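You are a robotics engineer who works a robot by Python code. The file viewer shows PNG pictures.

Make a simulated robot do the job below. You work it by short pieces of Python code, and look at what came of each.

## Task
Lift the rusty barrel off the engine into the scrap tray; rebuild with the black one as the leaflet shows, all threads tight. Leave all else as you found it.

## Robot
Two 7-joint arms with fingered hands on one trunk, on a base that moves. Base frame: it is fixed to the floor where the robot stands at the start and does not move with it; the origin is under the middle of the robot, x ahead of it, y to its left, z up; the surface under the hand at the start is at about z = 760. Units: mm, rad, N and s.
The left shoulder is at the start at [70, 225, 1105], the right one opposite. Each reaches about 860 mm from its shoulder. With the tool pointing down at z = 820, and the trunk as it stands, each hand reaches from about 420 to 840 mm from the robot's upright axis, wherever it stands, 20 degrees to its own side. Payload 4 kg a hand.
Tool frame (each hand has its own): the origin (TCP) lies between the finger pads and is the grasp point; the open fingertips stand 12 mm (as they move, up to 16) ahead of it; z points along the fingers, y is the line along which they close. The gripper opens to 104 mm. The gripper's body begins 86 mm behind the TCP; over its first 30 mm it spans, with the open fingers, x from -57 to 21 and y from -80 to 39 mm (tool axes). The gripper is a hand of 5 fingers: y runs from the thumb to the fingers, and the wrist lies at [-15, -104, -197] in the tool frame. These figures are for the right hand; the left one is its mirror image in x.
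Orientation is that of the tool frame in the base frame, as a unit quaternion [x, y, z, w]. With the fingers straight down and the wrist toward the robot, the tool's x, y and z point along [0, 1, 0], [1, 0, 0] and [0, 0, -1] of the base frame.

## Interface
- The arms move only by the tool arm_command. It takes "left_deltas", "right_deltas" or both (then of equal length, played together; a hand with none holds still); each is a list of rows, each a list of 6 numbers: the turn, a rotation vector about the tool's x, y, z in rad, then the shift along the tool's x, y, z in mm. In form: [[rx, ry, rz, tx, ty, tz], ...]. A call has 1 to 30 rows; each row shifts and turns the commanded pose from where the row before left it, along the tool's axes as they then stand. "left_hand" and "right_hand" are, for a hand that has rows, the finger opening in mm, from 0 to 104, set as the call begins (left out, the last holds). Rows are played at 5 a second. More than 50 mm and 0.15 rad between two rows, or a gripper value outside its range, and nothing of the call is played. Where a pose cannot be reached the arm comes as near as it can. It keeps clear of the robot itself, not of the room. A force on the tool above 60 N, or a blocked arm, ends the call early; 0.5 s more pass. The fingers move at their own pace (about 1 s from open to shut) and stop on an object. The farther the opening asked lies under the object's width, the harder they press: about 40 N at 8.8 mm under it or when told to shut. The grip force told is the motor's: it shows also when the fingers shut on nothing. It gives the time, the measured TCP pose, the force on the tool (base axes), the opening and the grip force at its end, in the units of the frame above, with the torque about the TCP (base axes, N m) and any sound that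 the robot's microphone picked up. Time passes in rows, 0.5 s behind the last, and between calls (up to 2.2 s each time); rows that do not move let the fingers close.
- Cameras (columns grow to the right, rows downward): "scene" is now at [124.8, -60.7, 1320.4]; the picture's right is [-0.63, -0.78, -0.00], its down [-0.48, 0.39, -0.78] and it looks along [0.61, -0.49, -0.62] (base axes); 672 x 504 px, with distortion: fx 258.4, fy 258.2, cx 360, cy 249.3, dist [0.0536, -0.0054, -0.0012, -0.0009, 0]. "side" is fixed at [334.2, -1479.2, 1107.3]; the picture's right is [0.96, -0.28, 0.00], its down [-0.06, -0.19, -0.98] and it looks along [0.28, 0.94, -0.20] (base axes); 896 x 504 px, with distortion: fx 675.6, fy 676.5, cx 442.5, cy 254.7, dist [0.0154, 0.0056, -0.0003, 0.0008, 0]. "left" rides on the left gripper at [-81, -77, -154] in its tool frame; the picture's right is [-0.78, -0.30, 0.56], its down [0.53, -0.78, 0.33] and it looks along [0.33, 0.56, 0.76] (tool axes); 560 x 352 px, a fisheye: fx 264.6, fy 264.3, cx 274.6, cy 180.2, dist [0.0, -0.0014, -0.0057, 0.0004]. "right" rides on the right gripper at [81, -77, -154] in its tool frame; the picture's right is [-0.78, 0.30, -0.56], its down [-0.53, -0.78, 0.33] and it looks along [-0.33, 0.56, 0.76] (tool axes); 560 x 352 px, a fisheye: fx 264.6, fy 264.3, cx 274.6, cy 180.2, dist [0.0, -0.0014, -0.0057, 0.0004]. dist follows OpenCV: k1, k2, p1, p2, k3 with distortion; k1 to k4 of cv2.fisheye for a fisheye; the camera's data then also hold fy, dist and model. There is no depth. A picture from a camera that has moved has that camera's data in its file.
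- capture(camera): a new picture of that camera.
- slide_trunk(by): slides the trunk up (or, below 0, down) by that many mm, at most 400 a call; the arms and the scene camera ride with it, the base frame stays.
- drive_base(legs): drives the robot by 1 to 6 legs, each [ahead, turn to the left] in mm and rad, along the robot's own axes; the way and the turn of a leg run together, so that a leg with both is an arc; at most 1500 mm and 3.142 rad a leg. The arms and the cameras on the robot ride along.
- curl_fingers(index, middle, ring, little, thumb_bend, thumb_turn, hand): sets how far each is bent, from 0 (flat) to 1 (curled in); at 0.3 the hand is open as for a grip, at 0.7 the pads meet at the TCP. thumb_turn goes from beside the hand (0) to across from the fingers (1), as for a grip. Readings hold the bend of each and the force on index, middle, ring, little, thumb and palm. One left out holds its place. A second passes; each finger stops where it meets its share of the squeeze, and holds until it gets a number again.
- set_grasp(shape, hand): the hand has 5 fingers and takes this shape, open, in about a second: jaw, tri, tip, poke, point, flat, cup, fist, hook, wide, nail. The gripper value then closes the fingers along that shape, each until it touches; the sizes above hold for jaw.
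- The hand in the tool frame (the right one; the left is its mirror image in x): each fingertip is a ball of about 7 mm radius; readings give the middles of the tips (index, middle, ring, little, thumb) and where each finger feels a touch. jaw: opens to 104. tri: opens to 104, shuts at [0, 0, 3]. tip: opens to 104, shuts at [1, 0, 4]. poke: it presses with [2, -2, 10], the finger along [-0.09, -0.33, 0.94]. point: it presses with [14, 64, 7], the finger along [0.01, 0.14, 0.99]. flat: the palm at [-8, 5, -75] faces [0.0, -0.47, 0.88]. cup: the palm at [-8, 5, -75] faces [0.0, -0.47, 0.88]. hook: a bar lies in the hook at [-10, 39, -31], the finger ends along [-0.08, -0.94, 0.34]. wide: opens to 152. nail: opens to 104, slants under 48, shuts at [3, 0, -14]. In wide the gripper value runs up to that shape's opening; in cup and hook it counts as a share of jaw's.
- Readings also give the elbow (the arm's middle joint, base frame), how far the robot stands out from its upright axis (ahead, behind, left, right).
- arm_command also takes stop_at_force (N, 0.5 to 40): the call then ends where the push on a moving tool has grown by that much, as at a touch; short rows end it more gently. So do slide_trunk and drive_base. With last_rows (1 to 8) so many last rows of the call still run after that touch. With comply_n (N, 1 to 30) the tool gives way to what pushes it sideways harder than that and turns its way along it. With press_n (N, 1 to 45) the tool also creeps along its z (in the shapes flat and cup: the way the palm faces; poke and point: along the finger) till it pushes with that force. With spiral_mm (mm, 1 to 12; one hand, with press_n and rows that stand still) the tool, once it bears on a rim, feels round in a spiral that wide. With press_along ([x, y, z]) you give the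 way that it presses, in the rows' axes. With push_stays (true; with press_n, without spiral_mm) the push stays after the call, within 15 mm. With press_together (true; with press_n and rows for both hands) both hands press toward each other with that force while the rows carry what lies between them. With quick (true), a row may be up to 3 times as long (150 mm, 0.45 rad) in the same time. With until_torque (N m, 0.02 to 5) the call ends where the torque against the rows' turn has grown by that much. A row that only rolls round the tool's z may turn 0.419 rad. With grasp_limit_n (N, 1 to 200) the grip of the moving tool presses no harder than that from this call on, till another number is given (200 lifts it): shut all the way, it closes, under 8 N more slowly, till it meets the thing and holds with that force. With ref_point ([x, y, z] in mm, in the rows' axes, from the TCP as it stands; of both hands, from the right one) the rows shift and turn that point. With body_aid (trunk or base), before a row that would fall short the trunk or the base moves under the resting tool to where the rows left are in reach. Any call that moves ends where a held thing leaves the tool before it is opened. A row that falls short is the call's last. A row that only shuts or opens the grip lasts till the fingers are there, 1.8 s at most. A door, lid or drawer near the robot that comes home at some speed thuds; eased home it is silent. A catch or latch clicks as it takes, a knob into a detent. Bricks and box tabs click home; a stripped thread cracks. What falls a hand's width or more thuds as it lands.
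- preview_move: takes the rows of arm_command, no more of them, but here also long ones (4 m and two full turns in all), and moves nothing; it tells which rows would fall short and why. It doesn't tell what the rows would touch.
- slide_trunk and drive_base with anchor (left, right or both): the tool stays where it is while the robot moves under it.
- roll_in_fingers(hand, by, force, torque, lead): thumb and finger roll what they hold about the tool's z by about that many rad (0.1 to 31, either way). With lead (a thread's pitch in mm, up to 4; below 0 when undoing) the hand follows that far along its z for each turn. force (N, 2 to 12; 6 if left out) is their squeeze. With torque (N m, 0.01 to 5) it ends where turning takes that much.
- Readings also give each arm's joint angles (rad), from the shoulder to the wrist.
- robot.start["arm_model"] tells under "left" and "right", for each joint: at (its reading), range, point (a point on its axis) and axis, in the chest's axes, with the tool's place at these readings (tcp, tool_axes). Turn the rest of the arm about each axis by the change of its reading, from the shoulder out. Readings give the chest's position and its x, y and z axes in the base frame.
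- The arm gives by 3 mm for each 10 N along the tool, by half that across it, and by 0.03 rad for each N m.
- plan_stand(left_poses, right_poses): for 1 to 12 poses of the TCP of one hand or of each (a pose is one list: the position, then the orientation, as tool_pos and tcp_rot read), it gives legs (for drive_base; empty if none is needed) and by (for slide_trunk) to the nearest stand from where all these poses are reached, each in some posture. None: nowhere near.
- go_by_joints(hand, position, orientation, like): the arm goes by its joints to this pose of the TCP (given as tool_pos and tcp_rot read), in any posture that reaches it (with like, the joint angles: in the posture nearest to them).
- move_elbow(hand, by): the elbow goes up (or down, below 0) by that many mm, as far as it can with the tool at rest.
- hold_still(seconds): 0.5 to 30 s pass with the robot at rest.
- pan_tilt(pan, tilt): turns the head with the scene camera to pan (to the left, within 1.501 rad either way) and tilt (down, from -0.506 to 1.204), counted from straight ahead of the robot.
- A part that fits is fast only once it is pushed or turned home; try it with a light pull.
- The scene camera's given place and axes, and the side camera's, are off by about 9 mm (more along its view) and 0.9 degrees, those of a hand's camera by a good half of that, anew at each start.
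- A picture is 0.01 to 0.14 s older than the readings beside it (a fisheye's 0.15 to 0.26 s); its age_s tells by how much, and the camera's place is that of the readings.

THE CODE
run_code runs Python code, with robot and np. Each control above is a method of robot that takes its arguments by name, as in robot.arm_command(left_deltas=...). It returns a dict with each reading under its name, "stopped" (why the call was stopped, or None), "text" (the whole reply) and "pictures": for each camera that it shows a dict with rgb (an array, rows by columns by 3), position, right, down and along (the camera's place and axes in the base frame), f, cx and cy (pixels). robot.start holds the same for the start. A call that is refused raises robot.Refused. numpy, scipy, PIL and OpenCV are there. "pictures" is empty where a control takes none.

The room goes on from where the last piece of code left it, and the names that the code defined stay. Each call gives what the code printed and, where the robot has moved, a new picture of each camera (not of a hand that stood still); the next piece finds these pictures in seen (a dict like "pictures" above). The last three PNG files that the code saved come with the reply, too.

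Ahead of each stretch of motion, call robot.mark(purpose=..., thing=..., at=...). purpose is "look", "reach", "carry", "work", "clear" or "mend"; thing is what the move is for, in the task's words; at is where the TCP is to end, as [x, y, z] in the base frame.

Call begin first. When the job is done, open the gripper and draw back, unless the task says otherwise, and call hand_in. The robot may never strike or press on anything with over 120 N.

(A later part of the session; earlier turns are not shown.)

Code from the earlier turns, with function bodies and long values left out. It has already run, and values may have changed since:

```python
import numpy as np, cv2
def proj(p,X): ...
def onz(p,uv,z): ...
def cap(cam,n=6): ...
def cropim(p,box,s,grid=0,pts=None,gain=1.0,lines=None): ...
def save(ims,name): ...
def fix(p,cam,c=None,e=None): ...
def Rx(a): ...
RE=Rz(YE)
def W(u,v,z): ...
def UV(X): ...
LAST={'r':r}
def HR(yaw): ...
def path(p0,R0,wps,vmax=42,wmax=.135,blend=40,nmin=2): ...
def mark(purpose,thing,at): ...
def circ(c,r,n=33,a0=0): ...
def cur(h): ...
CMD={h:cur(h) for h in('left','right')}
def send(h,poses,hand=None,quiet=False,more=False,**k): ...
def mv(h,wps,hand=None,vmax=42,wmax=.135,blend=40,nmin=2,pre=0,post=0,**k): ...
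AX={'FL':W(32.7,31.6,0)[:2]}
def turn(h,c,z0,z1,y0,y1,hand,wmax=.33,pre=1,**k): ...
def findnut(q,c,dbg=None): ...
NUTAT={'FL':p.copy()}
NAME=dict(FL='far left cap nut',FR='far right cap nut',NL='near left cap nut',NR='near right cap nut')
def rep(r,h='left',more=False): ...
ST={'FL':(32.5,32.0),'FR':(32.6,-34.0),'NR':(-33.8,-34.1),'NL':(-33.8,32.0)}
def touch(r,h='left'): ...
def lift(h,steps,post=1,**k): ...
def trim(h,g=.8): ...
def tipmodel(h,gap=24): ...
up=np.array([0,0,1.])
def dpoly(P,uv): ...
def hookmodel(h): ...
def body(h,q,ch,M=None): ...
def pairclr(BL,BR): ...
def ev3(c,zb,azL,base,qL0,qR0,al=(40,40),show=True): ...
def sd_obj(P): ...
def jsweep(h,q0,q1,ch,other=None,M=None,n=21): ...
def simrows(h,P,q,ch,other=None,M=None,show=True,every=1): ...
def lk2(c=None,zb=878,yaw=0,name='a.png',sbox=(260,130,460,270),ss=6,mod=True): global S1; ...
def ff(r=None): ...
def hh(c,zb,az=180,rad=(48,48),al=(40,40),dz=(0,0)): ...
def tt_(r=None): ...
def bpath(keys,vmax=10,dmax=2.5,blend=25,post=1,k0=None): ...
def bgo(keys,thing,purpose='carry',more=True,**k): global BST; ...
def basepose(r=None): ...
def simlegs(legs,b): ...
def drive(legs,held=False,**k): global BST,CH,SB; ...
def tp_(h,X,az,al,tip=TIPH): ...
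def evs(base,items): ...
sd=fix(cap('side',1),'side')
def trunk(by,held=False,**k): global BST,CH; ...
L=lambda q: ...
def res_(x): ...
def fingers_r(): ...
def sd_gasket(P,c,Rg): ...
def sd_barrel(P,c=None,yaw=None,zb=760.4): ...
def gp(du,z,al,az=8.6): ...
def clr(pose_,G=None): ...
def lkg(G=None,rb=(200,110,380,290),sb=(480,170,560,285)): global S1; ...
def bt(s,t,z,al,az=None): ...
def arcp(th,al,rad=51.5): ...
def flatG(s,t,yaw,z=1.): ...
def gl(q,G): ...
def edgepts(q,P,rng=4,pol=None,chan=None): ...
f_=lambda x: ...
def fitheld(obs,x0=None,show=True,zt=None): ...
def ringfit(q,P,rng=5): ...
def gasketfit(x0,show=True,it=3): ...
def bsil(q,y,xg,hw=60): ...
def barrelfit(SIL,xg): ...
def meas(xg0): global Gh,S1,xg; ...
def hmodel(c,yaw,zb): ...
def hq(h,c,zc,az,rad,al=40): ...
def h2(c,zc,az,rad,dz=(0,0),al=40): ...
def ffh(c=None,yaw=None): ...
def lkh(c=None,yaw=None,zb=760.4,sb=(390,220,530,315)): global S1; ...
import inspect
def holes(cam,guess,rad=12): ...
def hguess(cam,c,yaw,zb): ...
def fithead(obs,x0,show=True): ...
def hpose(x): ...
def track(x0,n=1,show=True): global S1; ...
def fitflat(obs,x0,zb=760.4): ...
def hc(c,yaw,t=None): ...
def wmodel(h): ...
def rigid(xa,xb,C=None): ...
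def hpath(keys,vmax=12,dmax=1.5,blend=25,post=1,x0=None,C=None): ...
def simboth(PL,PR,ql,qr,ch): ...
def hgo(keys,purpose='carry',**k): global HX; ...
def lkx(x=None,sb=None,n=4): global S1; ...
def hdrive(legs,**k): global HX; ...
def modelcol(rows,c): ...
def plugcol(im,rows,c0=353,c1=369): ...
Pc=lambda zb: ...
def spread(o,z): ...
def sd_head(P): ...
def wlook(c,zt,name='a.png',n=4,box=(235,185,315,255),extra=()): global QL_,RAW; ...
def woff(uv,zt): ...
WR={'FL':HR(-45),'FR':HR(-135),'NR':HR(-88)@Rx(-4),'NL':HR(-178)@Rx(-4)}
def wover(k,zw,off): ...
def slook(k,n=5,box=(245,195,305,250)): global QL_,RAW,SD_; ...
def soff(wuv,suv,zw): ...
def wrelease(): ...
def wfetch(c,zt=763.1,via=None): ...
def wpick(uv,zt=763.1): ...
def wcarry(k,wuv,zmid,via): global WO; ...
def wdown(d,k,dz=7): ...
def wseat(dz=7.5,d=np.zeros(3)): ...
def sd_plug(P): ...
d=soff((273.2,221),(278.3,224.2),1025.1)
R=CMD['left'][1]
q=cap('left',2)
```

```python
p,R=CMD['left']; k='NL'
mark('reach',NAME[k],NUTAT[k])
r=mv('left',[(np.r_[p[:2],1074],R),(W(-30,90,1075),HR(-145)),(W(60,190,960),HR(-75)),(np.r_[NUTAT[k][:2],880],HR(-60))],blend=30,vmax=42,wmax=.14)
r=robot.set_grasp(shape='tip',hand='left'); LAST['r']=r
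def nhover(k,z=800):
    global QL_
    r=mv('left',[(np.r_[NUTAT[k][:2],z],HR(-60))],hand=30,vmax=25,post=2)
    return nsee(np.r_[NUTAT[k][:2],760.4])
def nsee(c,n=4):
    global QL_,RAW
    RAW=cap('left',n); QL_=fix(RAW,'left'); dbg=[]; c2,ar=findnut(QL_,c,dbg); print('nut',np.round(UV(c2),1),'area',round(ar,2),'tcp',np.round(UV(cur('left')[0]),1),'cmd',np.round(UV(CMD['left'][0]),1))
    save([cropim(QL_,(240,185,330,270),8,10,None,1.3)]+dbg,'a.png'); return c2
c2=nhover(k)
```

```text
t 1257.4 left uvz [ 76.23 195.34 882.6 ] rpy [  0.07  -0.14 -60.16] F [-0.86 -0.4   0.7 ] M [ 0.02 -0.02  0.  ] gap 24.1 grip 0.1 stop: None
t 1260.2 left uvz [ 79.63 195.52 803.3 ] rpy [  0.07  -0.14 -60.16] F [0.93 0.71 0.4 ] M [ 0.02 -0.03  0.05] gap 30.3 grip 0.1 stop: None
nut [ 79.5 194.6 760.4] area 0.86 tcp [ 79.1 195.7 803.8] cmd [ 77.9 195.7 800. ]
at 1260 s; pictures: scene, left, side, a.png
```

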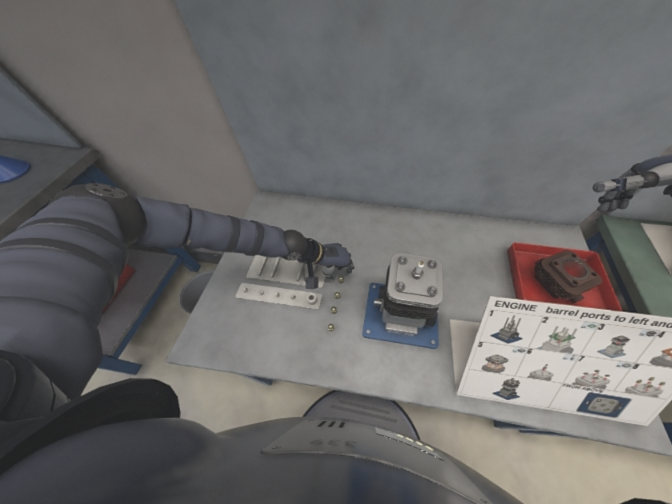

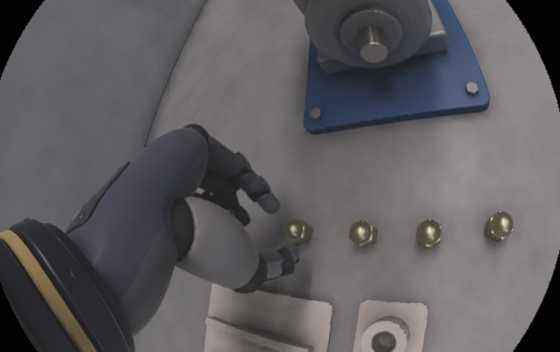

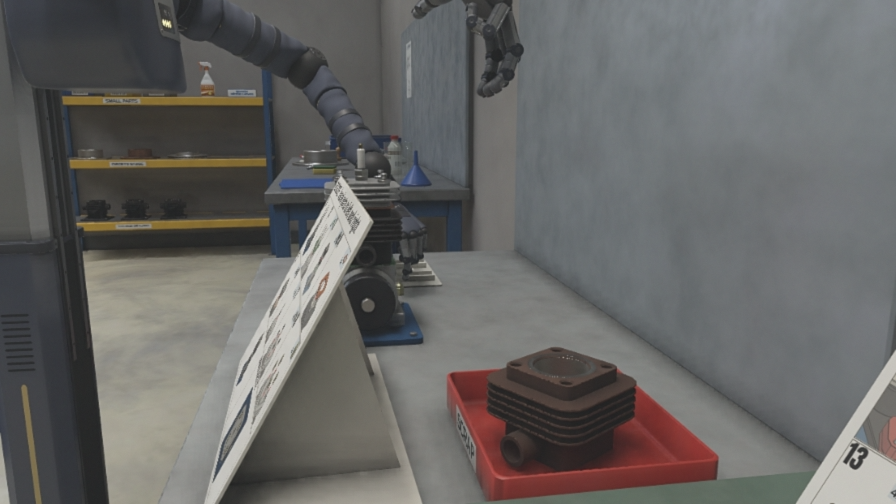

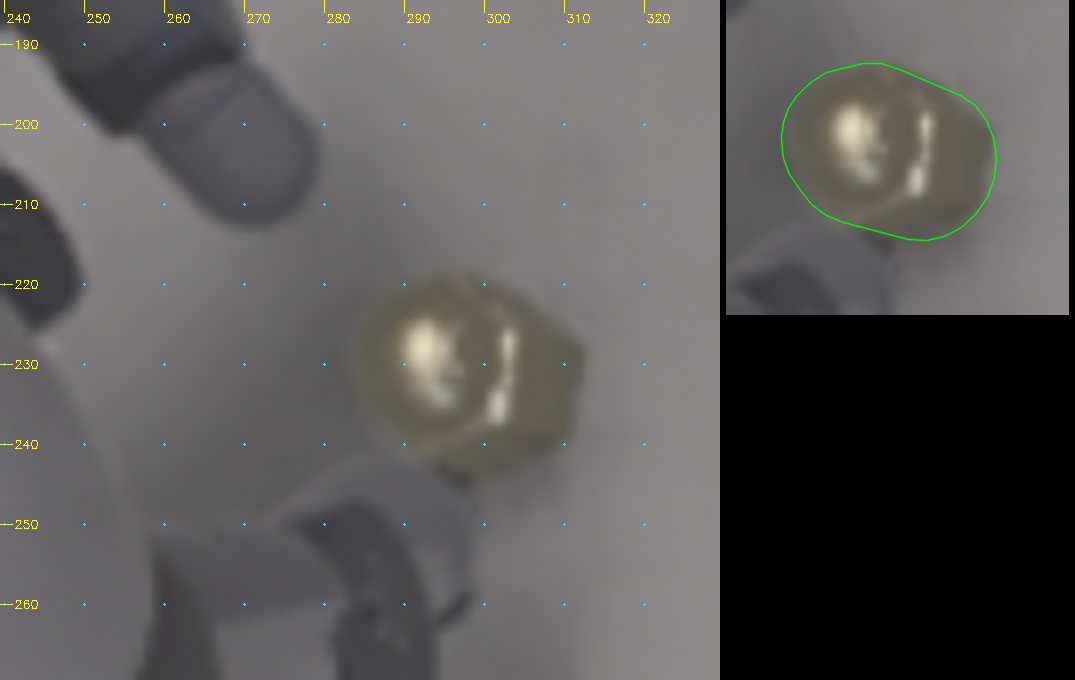

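```python
for kk in ('FR','NR','FL'):
    cc,ar=findnut(QL_,np.r_[NUTAT[kk][:2],760.4]); print(kk,np.round(UV(cc),1),round(ar,2)); NUTAT[kk]=np.r_[cc[:2],772.5]
a,b=[UV(onz(QL_,p,776)) for p in ((303,226),(301.7,236.5))]; print('edge dir',np.degrees(np.arctan2(*(b-a)[1::-1])))
TOFF_=np.array([-.8,-.4,0])
def npick(k,c2,yaw=-60):
    trim('left',.8); R=HR(yaw); p=np.r_[(c2-R@TOFF_)[:2],772.3]; mark('reach',NAME[k],p)
    r=send('left',[(p+z*up,R) for z in (20,11,5,1.5,0,0)],quiet=True)
    r=send('left',[(p,R)],0,grasp_limit_n=12); print(r['left_finger forces'],r['left_fingertips'][0],r['left_fingertips'][4],touch(r))
    z0=cur('left')[0][2]
    mark('carry',NAME[k],p+35*up); r=lift('left',[3,8,12,12],post=2,quiet=True); print(r['left_finger forces'],touch(r))
    p,R=cur('left'); hb=z0-760.4; c=nsee(np.r_[(p+R@TOFF_)[:2],p[2]-hb]); off=R.T@(c-p); print('off',np.round(off,1)); return off
NO_=npick(k,c2)
```

```text
FR [ 25.4 195.8 760.4] 0.85
NR [-22.1 196.9 760.4] 0.87
FL [-73.8 194.7 760.4] 0.83
edge dir 88.60132010517006
t 1262.1 left uvz [ 78.9  193.93 773.7 ] rpy [  0.26  -0.32 -60.27] F [ 0.63 -0.23  2.5 ] M [-0.06  0.    0.  ] gap 15.8 grip 0.0 stop: None
[3.1, 0.0, 0.1, 0.0, 0.1, 0.1] [-1.3, 16.3, 4.7] [0.2, -15.7, 3.3] ['left_touch: [[-3.1, 16.9, 11.6], -, -, -, -]']
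[11.1, 0.0, 0.0, 0.1, 11.1, 0.1] ['left_touch: [[-0.8, 7.8, 3.6], -, -, -, [-1.2, -9.3, 3.3]]']
nut [ 79.  194.4 792.8] area 0.81 tcp [ 79.4 194.  805.8] cmd [ 80.4 194.7 807.3]
off [-0.1 -0.5 13. ]
at 1264 s; pictures: scene, left, side, a.png
```

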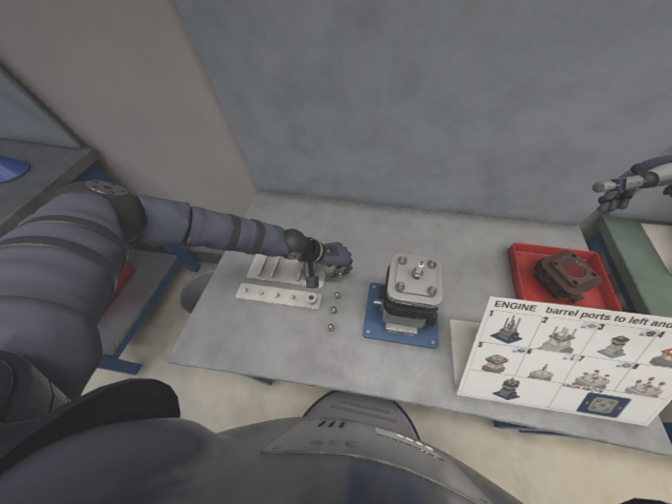

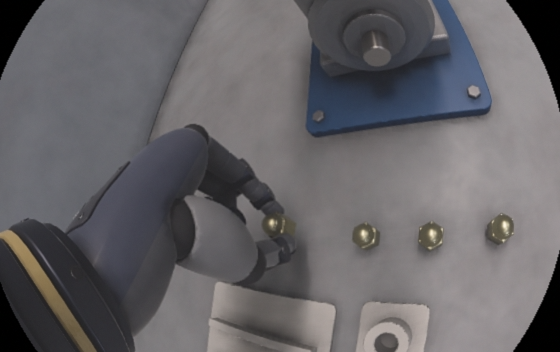

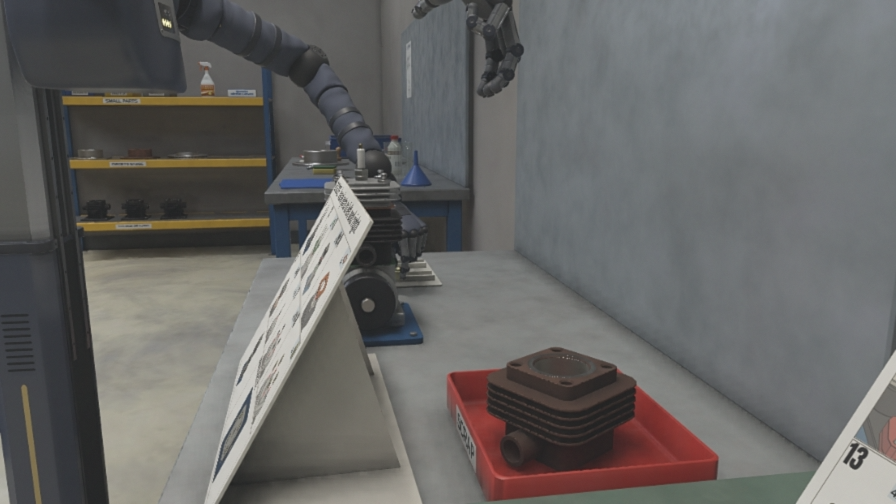

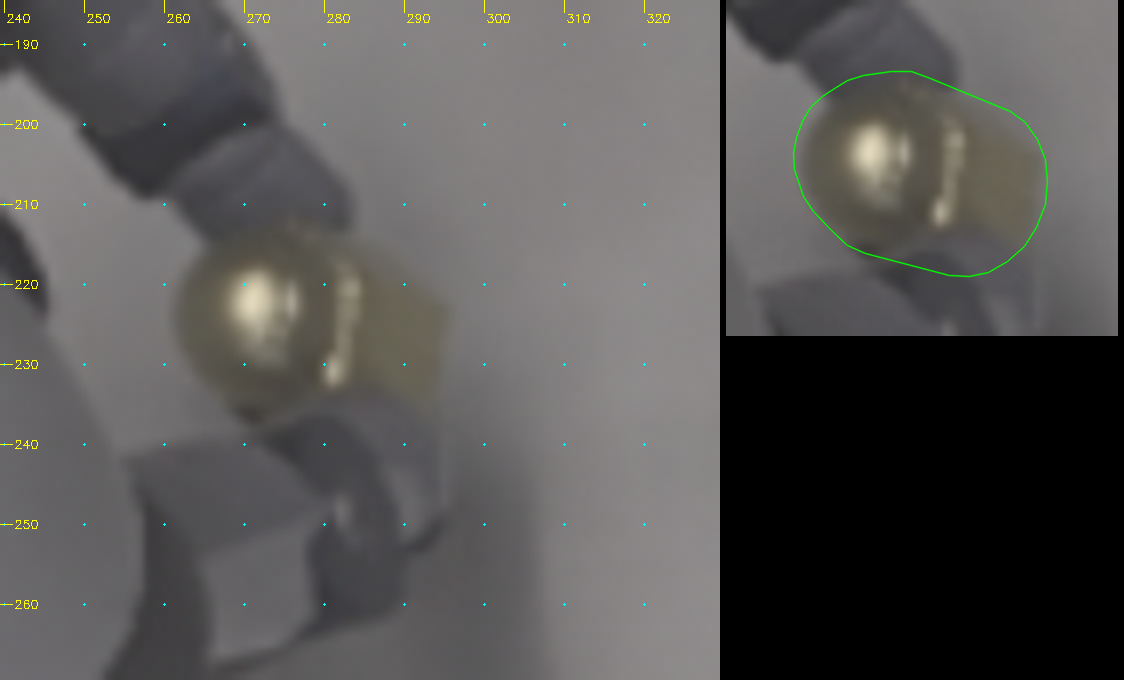

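```python
print({kk:np.round(UV(np.r_[v,0])[:2],1) for kk,v in AX.items()})
NO_=np.array([-.6,-.6,13.])
YR={'FL':(-5,-105),'FR':(-66,-185),'NR':(-55,-115),'NL':(-145,-205)}
def nlook(k,n=5,box=(250,200,320,260)):
    global RAW,QL_,SD_
    RAW=cap('left',n); QL_=fix(RAW,'left'); SD_=fix(cap('side',n),'side')
    L=[proj(QL_,circ(W(*ST[k],z),rr,25)) for z,rr in ((1019.5,4.2),(1008.5,5),(1008.5,10.3))]
    save([cropim(QL_,box,10,10,None,1.4),cropim(QL_,box,10,10,None,1.4,L),cropim(SD_,(330,145,400,200),7,10,None,1.4)],'a.png')
    print('tcp',np.round(UV(cur('left')[0]),1),'cmd',np.round(UV(CMD['left'][0]),1))
def ncarry(k,via,yaw):
    p,R=CMD['left']; R1=HR(yaw); tg=W(*ST[k],1024.5)-R1@NO_; mark('carry',NAME[k],tg)
    ps=path(p,R,[(np.r_[p[:2],910],R)]+via+[(tg+40*up,R1),(tg+6*up,R1)],vmax=42,wmax=.14,blend=40)+[(tg+z*up,R1) for z in (3,1,0,0,0)]
    M=tipmodel('left',16); print(len(ps),min(int((sd_plug(a+M[:,:3]@b.T)-M[:,3]).min()) for a,b in ps))
    r=send('left',ps,more=True); print(touch(r)); nlook(k); return r
r=ncarry('NL',[(W(40,150,1075),HR(-90))],-150)
```

```text
{'FL': array([32.3, 31.6]), 'NR': array([-35.7, -35.8]), 'FR': array([ 31.5, -34.6]), 'NL': array([-36.7,  30.2])}
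22 27
t 1268.1 left uvz [ -34.69   30.88 1034.5 ] rpy [  -0.15   -0.21 -150.29] F [ 0.54 -0.34 -0.8 ] M [-0.    0.02 -0.02] gap 11.8 grip 11.7 stop: None
    ff [11.3, 0.0, 0.0, 0.0, 11.3, 0.0] tips [-1.4, 12.1, 4.0] [-0.8, -14.4, 2.6] q [1.473, 0.298, -1.744, 1.62, 2.121, -1.218, -1.426] elbow [ -15.55  365.09 1294.8 ] chest z 1329.3 ['f: [2.094, -0.873]']
['left_touch: [[-1.5, 8.1, 3.8], -, -, -, [-1.3, -8.9, 3.0]]']
tcp [ -35.    30.  1034.2] cmd [ -34.    31.2 1037.5]
at 1268 s; pictures: scene, left, side, a.png
```

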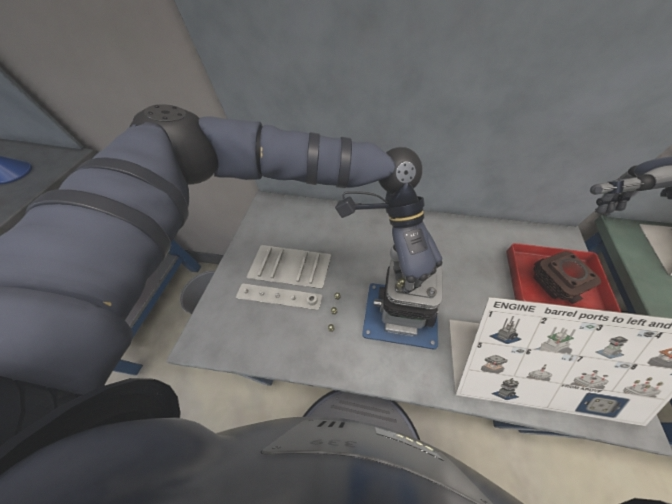

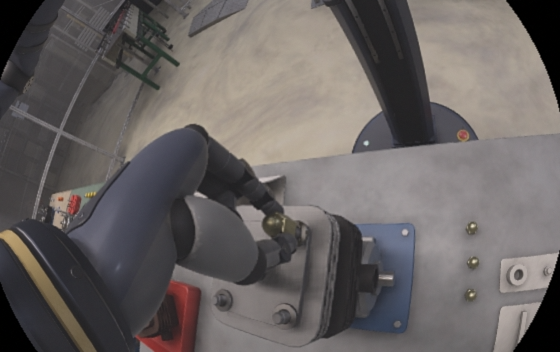

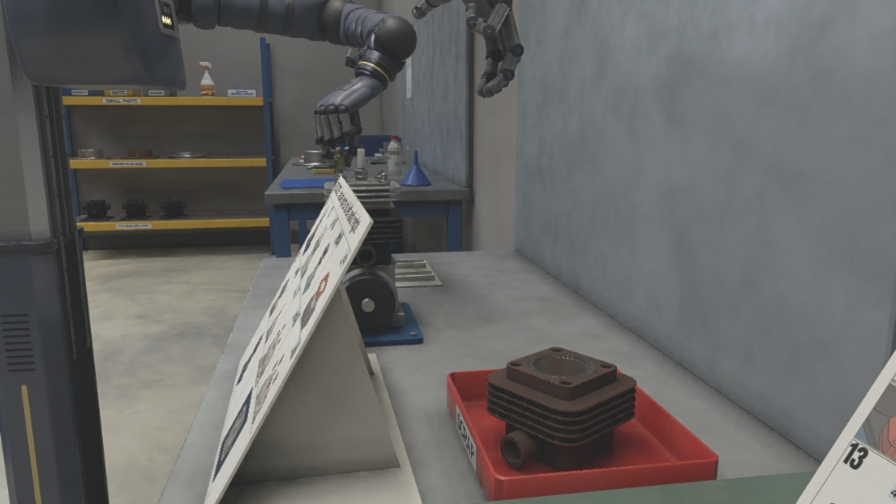

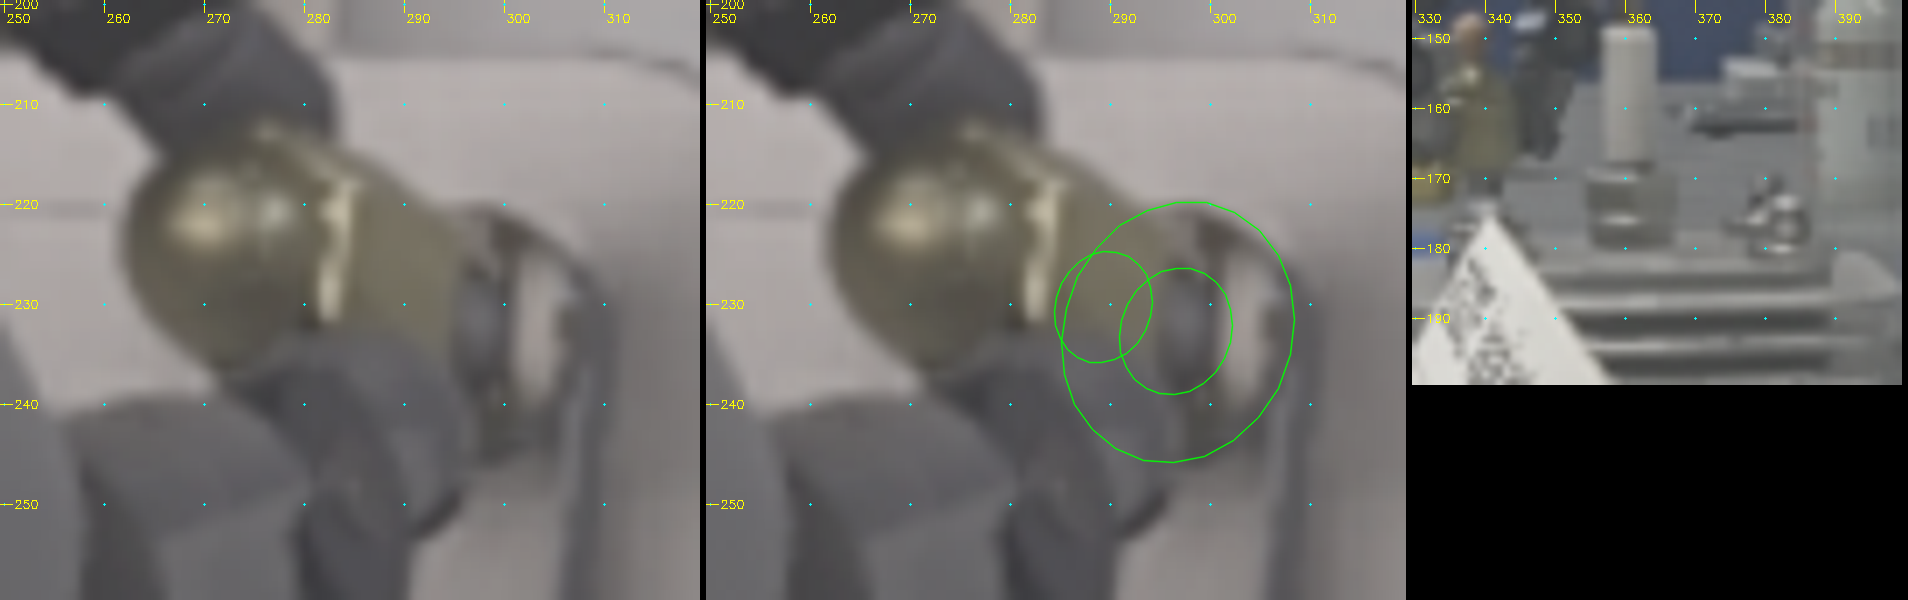

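```python
def nbottom(c1,c2,zb,ap=8.3):
    a,b=onz(QL_,c1,zb),onz(QL_,c2,zb); e=b-a; n=np.cross(up,e)/np.linalg.norm(e); 
    if n@(QL_['position']-a)>0: n=-n
    c=(a+b)/2+ap*n; print('side',round(np.linalg.norm(e),1),'nut bottom',np.round(UV(c),1)); return c
def studseen(k,dpx):
    uv=np.ravel(proj(QL_,W(*ST[k],1008.5)))+dpx; s=onz(QL_,uv,1008.5); print('stud',np.round(UV(s),1)); return s
cb=nbottom((295.5,222.3),(293.6,234.5),1021.3); s_=studseen('NL',(-1.3,.7))
p,R=cur('left'); print('by offset',np.round(UV(p+R@NO_),1)); c3,ar=findnut(QL_,p+R@NO_); print('findnut',np.round(UV(c3),1),ar)
```

```text
side 9.0 nut bottom [ -35.4   29.2 1021.3]
stud [ -33.2   30.9 1008.5]
by offset [ -34.8   30.8 1021.2]
findnut [ -35.6   30.1 1021.2] 0.8258089892168337
at 1268 s; pictures: none, as the robot has not moved
```

```python
SD_=fix(cap('side',12),'side')
save([cropim(v,(325,145,360,185),22,5,proj(SD_,np.array([W(*ST['NL'],1019.5),W(*ST['NL'],1030),W(*ST['NL'],1045)])),1.4) for v in (SD_,sd)],'a.png')
```

```text
at 1268 s; pictures: a.png
```

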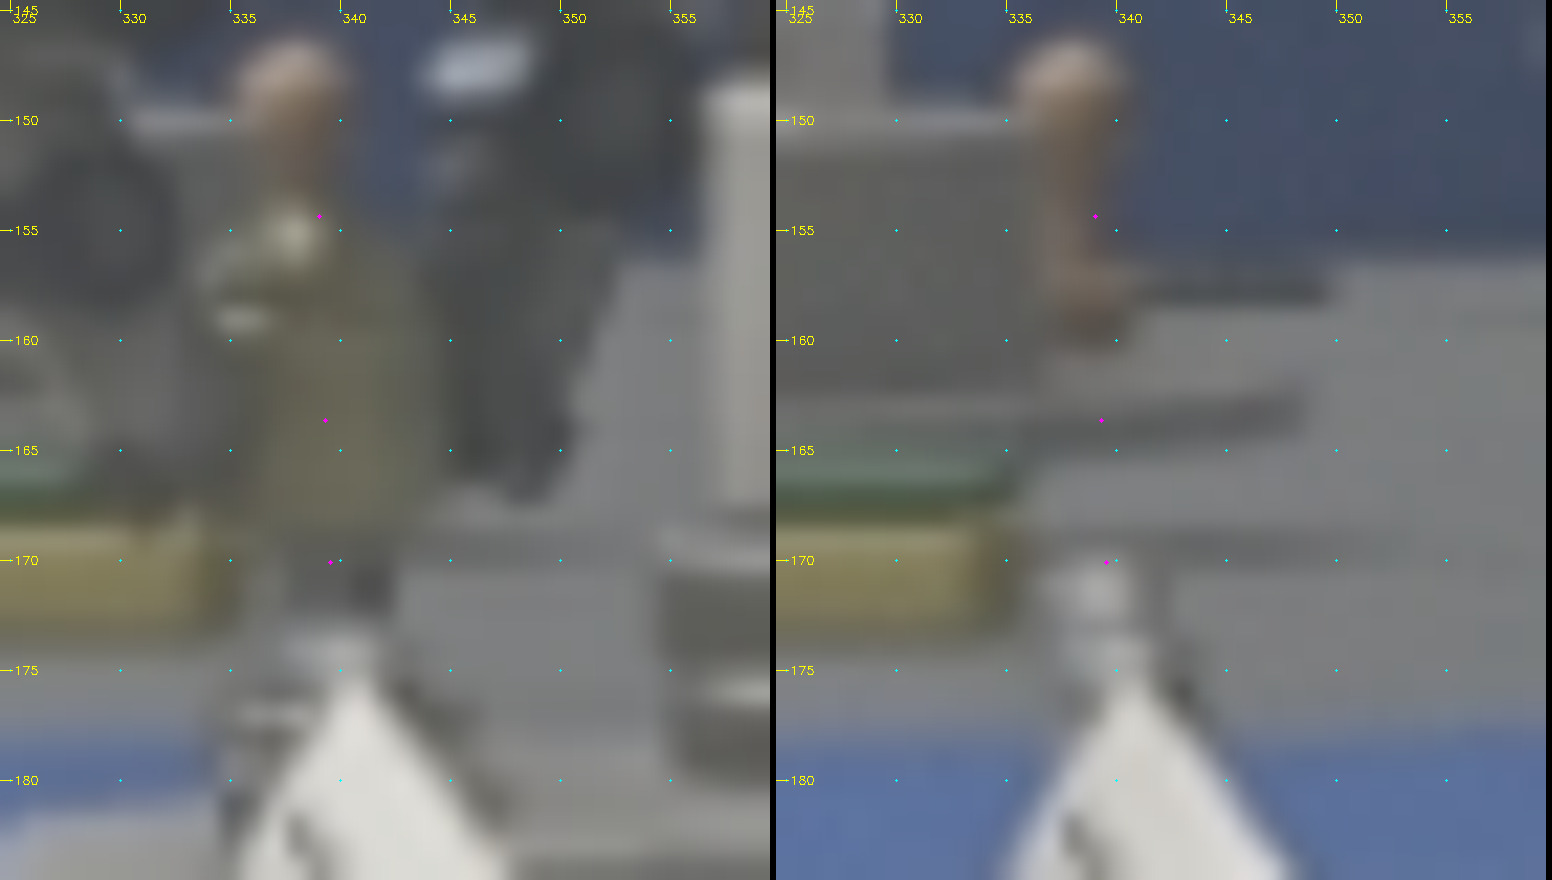

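```python
def nset(k,d,dz=9):
    p,R=CMD['left']; mark('carry',NAME[k],p+d-dz*up)
    r=send('left',[(p+d*.8,R),(p+d-.5*up,R)]+[(p+d-z*up,R) for z in np.linspace(2,dz,6)]+[(p+d-dz*up,R)],stop_at_force=3.0)
    print(r['left_finger forces'],touch(r)); nlook(k); return r
r=nset('NL',RE@np.array([1.2,.8,0]))
```

```text
t 1270.5 left uvz [ -33.94   30.46 1027.3 ] rpy [  -0.15   -0.21 -150.13] F [-0.22 -0.73  1.8 ] M [0.01 0.   0.  ] gap 11.8 grip 12.4 stop: stopped in row 9 (left hand): the force on the tool changed by as much as was asked; the commanded pose now li
[11.7, 0.0, 0.1, 0.0, 11.4, 0.0] ['left_touch: [[-1.0, 8.3, 3.4], -, -, -, [-1.1, -9.3, 3.3]]']
tcp [ -33.5   30.1 1027.7] cmd [ -33.5   30.1 1027.7]
at 1271 s; pictures: scene, left, side, a.png
```

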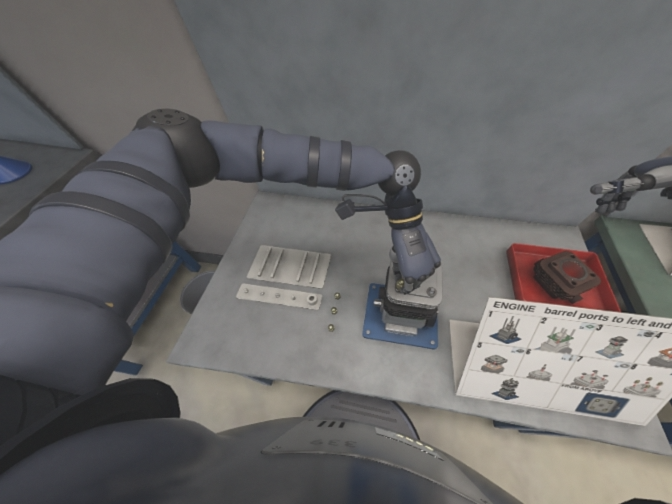

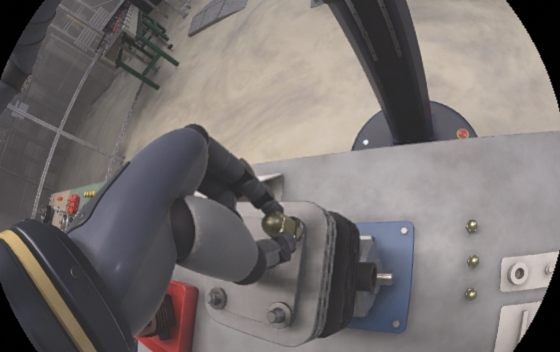

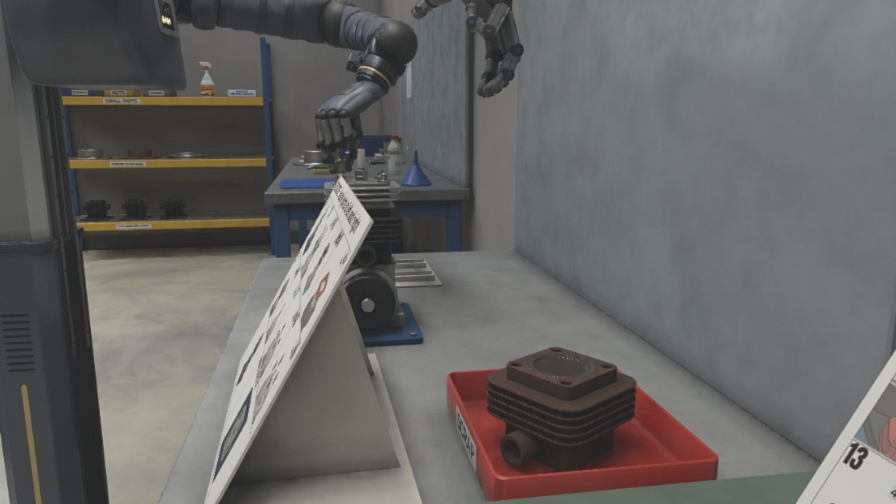

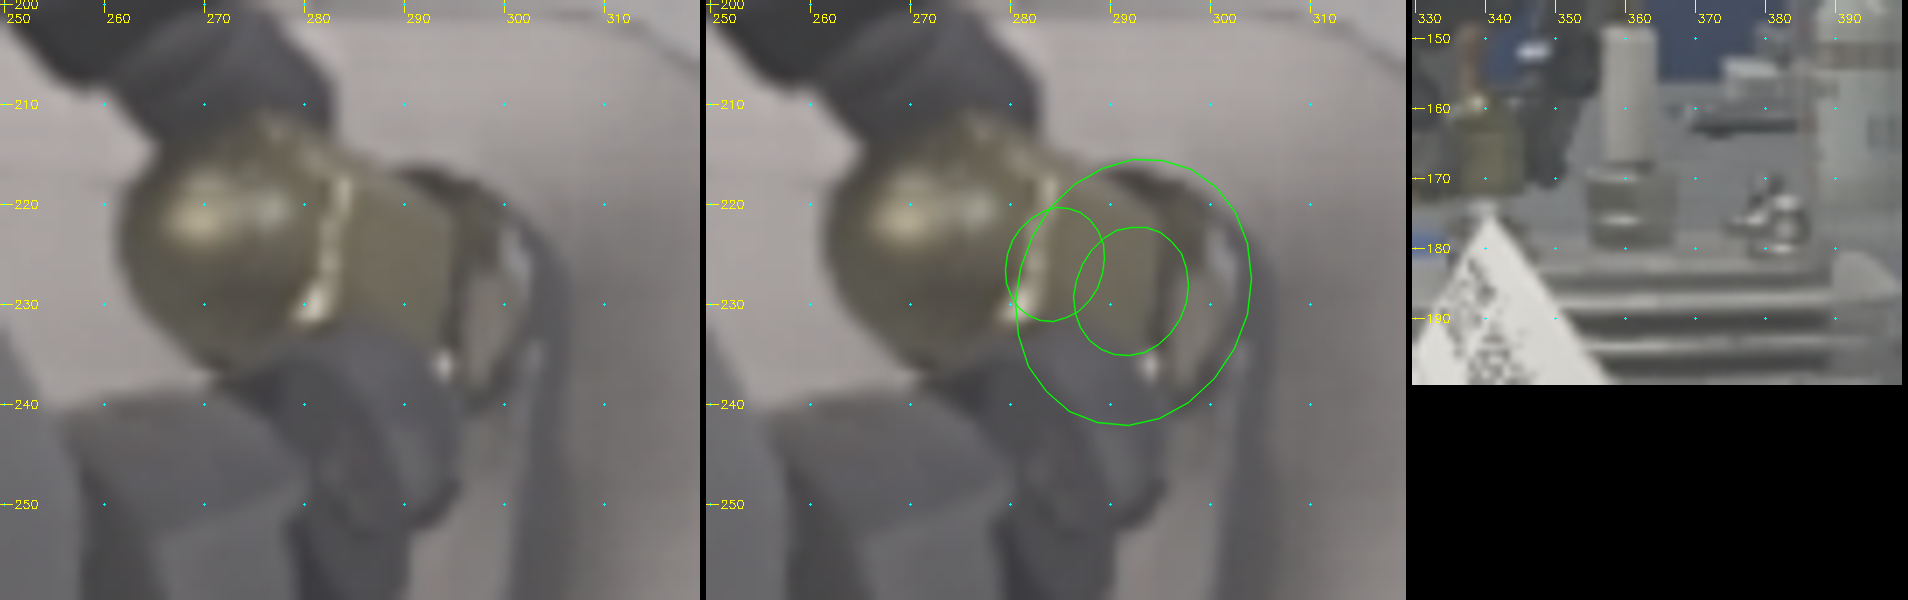

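```python
k='NL'; p,R=CMD['left']; AX[k]=p[:2].copy(); mark('work',NAME[k],np.r_[p[:2],1021.5])
r=turn('left',AX[k],p[2],p[2]-.9,-150,-204,None,wmax=.22,pre=0,until_torque=.12,more=True); print(touch(r)); nlook(k)
```

```text
t 1272.2 left uvz [ -34.77   29.76 1027.3 ] rpy [  0.16   0.03 155.89] F [-1.83 -0.71 -0.6 ] M [0.01 0.01 0.02] gap 11.8 grip 12.4 stop: None
    ff [12.6, 0.0, 0.1, 0.0, 10.7, 0.0] tips [-1.0, 13.1, 4.2] [-1.6, -13.4, 3.3] q [1.464, 0.017, -1.77, 1.381, 2.044, -1.714, -2.162] elbow [ -12.55  268.64 1291.1 ] chest z 1332.0 ['of: [1.222, -1.92]']
['left_touch: [[-0.9, 8.8, 4.7], -, -, -, [-2.5, -8.4, 3.0]]']
tcp [ -34.9   30.2 1027.8] cmd [ -33.5   30.1 1026.8]
at 1272 s; pictures: scene, left, side, a.png
```

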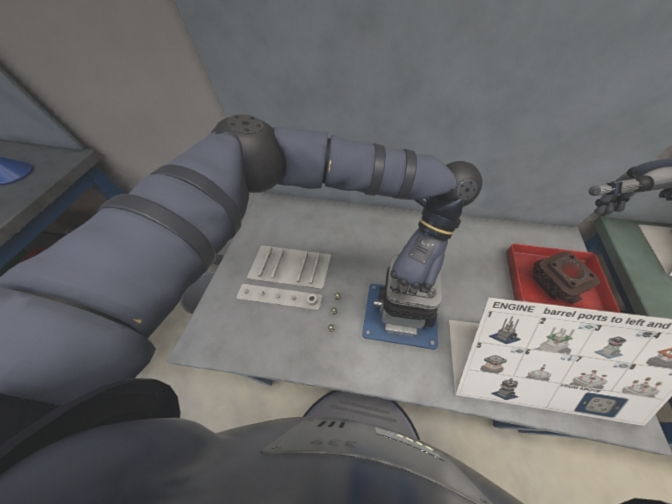

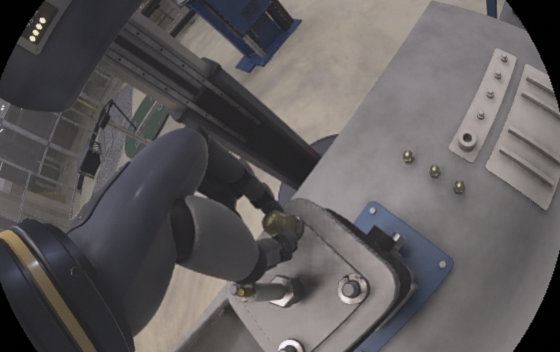

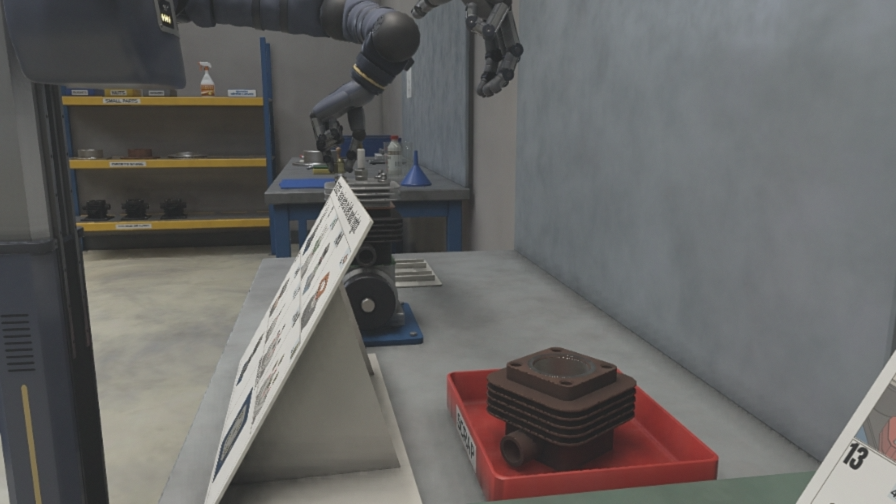

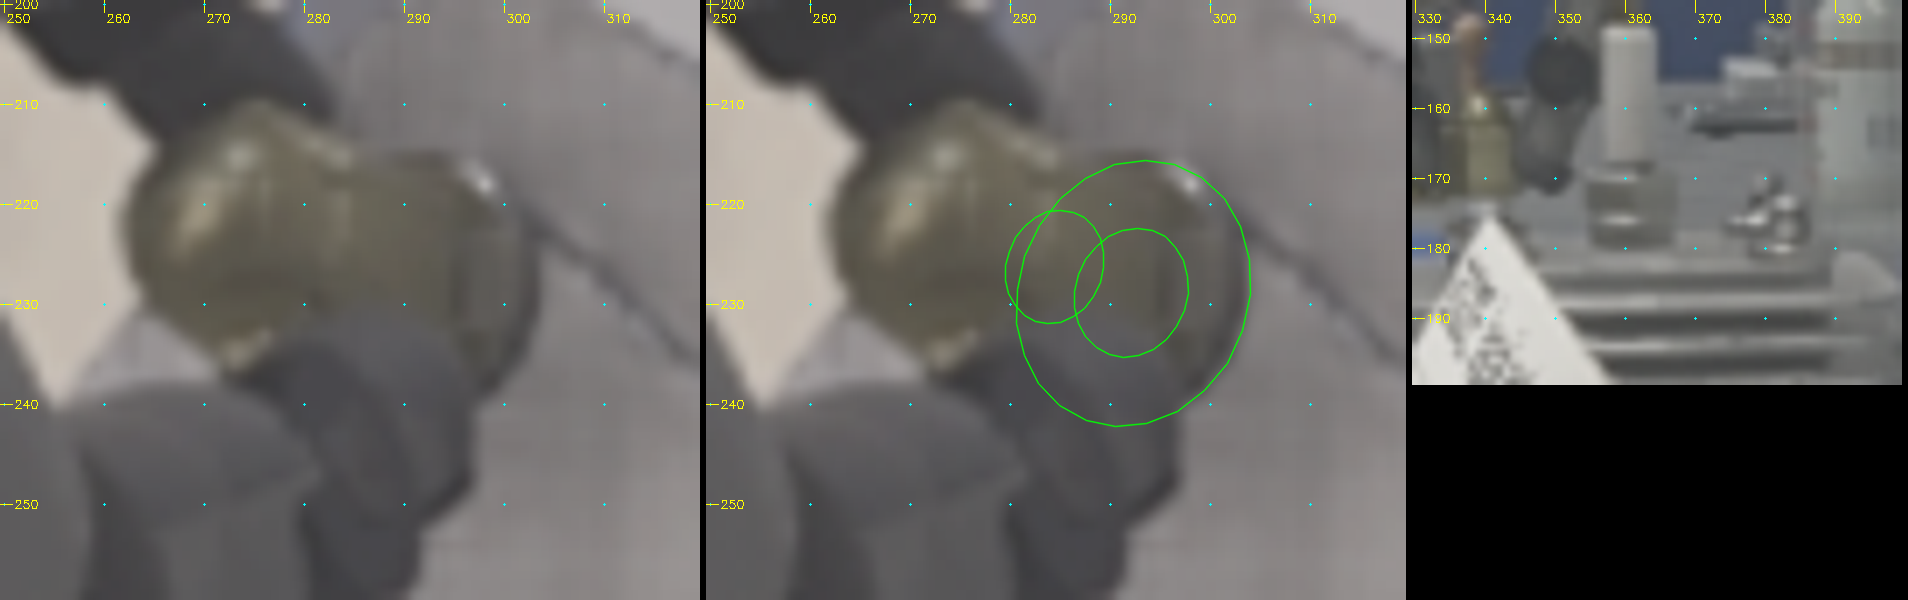

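```python
AX[k]=AX[k]+(RE@np.array([-.5,0,0]))[:2]; z=CMD['left'][0][2]
r=turn('left',AX[k],z,z,-204,-148,25,wmax=.36,quiet=True); nlook(k); qa=QL_; t0=r['time_s']
r=robot.roll_in_fingers(hand='left',by=1.0,lead=1.5,force=8.); rep(r,'left',True); print(r['time_s']-t0); print([l for l in r['text'].split('\n') if 'roll' in l.lower()]); print([x for x in r if 'roll' in x])
qb=fix(cap('left',4),'left'); save([cropim(v,(250,200,320,260),10,10,None,1.4) for v in (qa,qb)],'b.png')
```

```text
tcp [ -36.4   30.9 1026.4] cmd [ -34.    30.1 1026.8]
t 1283.5 left uvz [ -35.14   30.42 1026.  ] rpy [   0.15   -0.05 -147.97] F [ 0.6   0.07 -0.4 ] M [-0.03 -0.01  0.01] gap 22.4 grip 0.0 stop: None
    ['fingers rolled: 1.047', 'strokes: 3']
    ff [0.0, 0.0, 0.1, 0.0, 0.1, 0.0] tips [0.1, 17.3, 3.7] [0.6, -20.5, 2.5] q [1.435, 0.312, -1.731, 1.625, 2.077, -1.196, -1.398] elbow [ -18.24  365.8  1285.5 ] chest z 1331.5 []
9.099999999999909
['fingers rolled: 1.047']
['fingers rolled']
at 1284 s; pictures: scene, left, side, a.png, b.png
```

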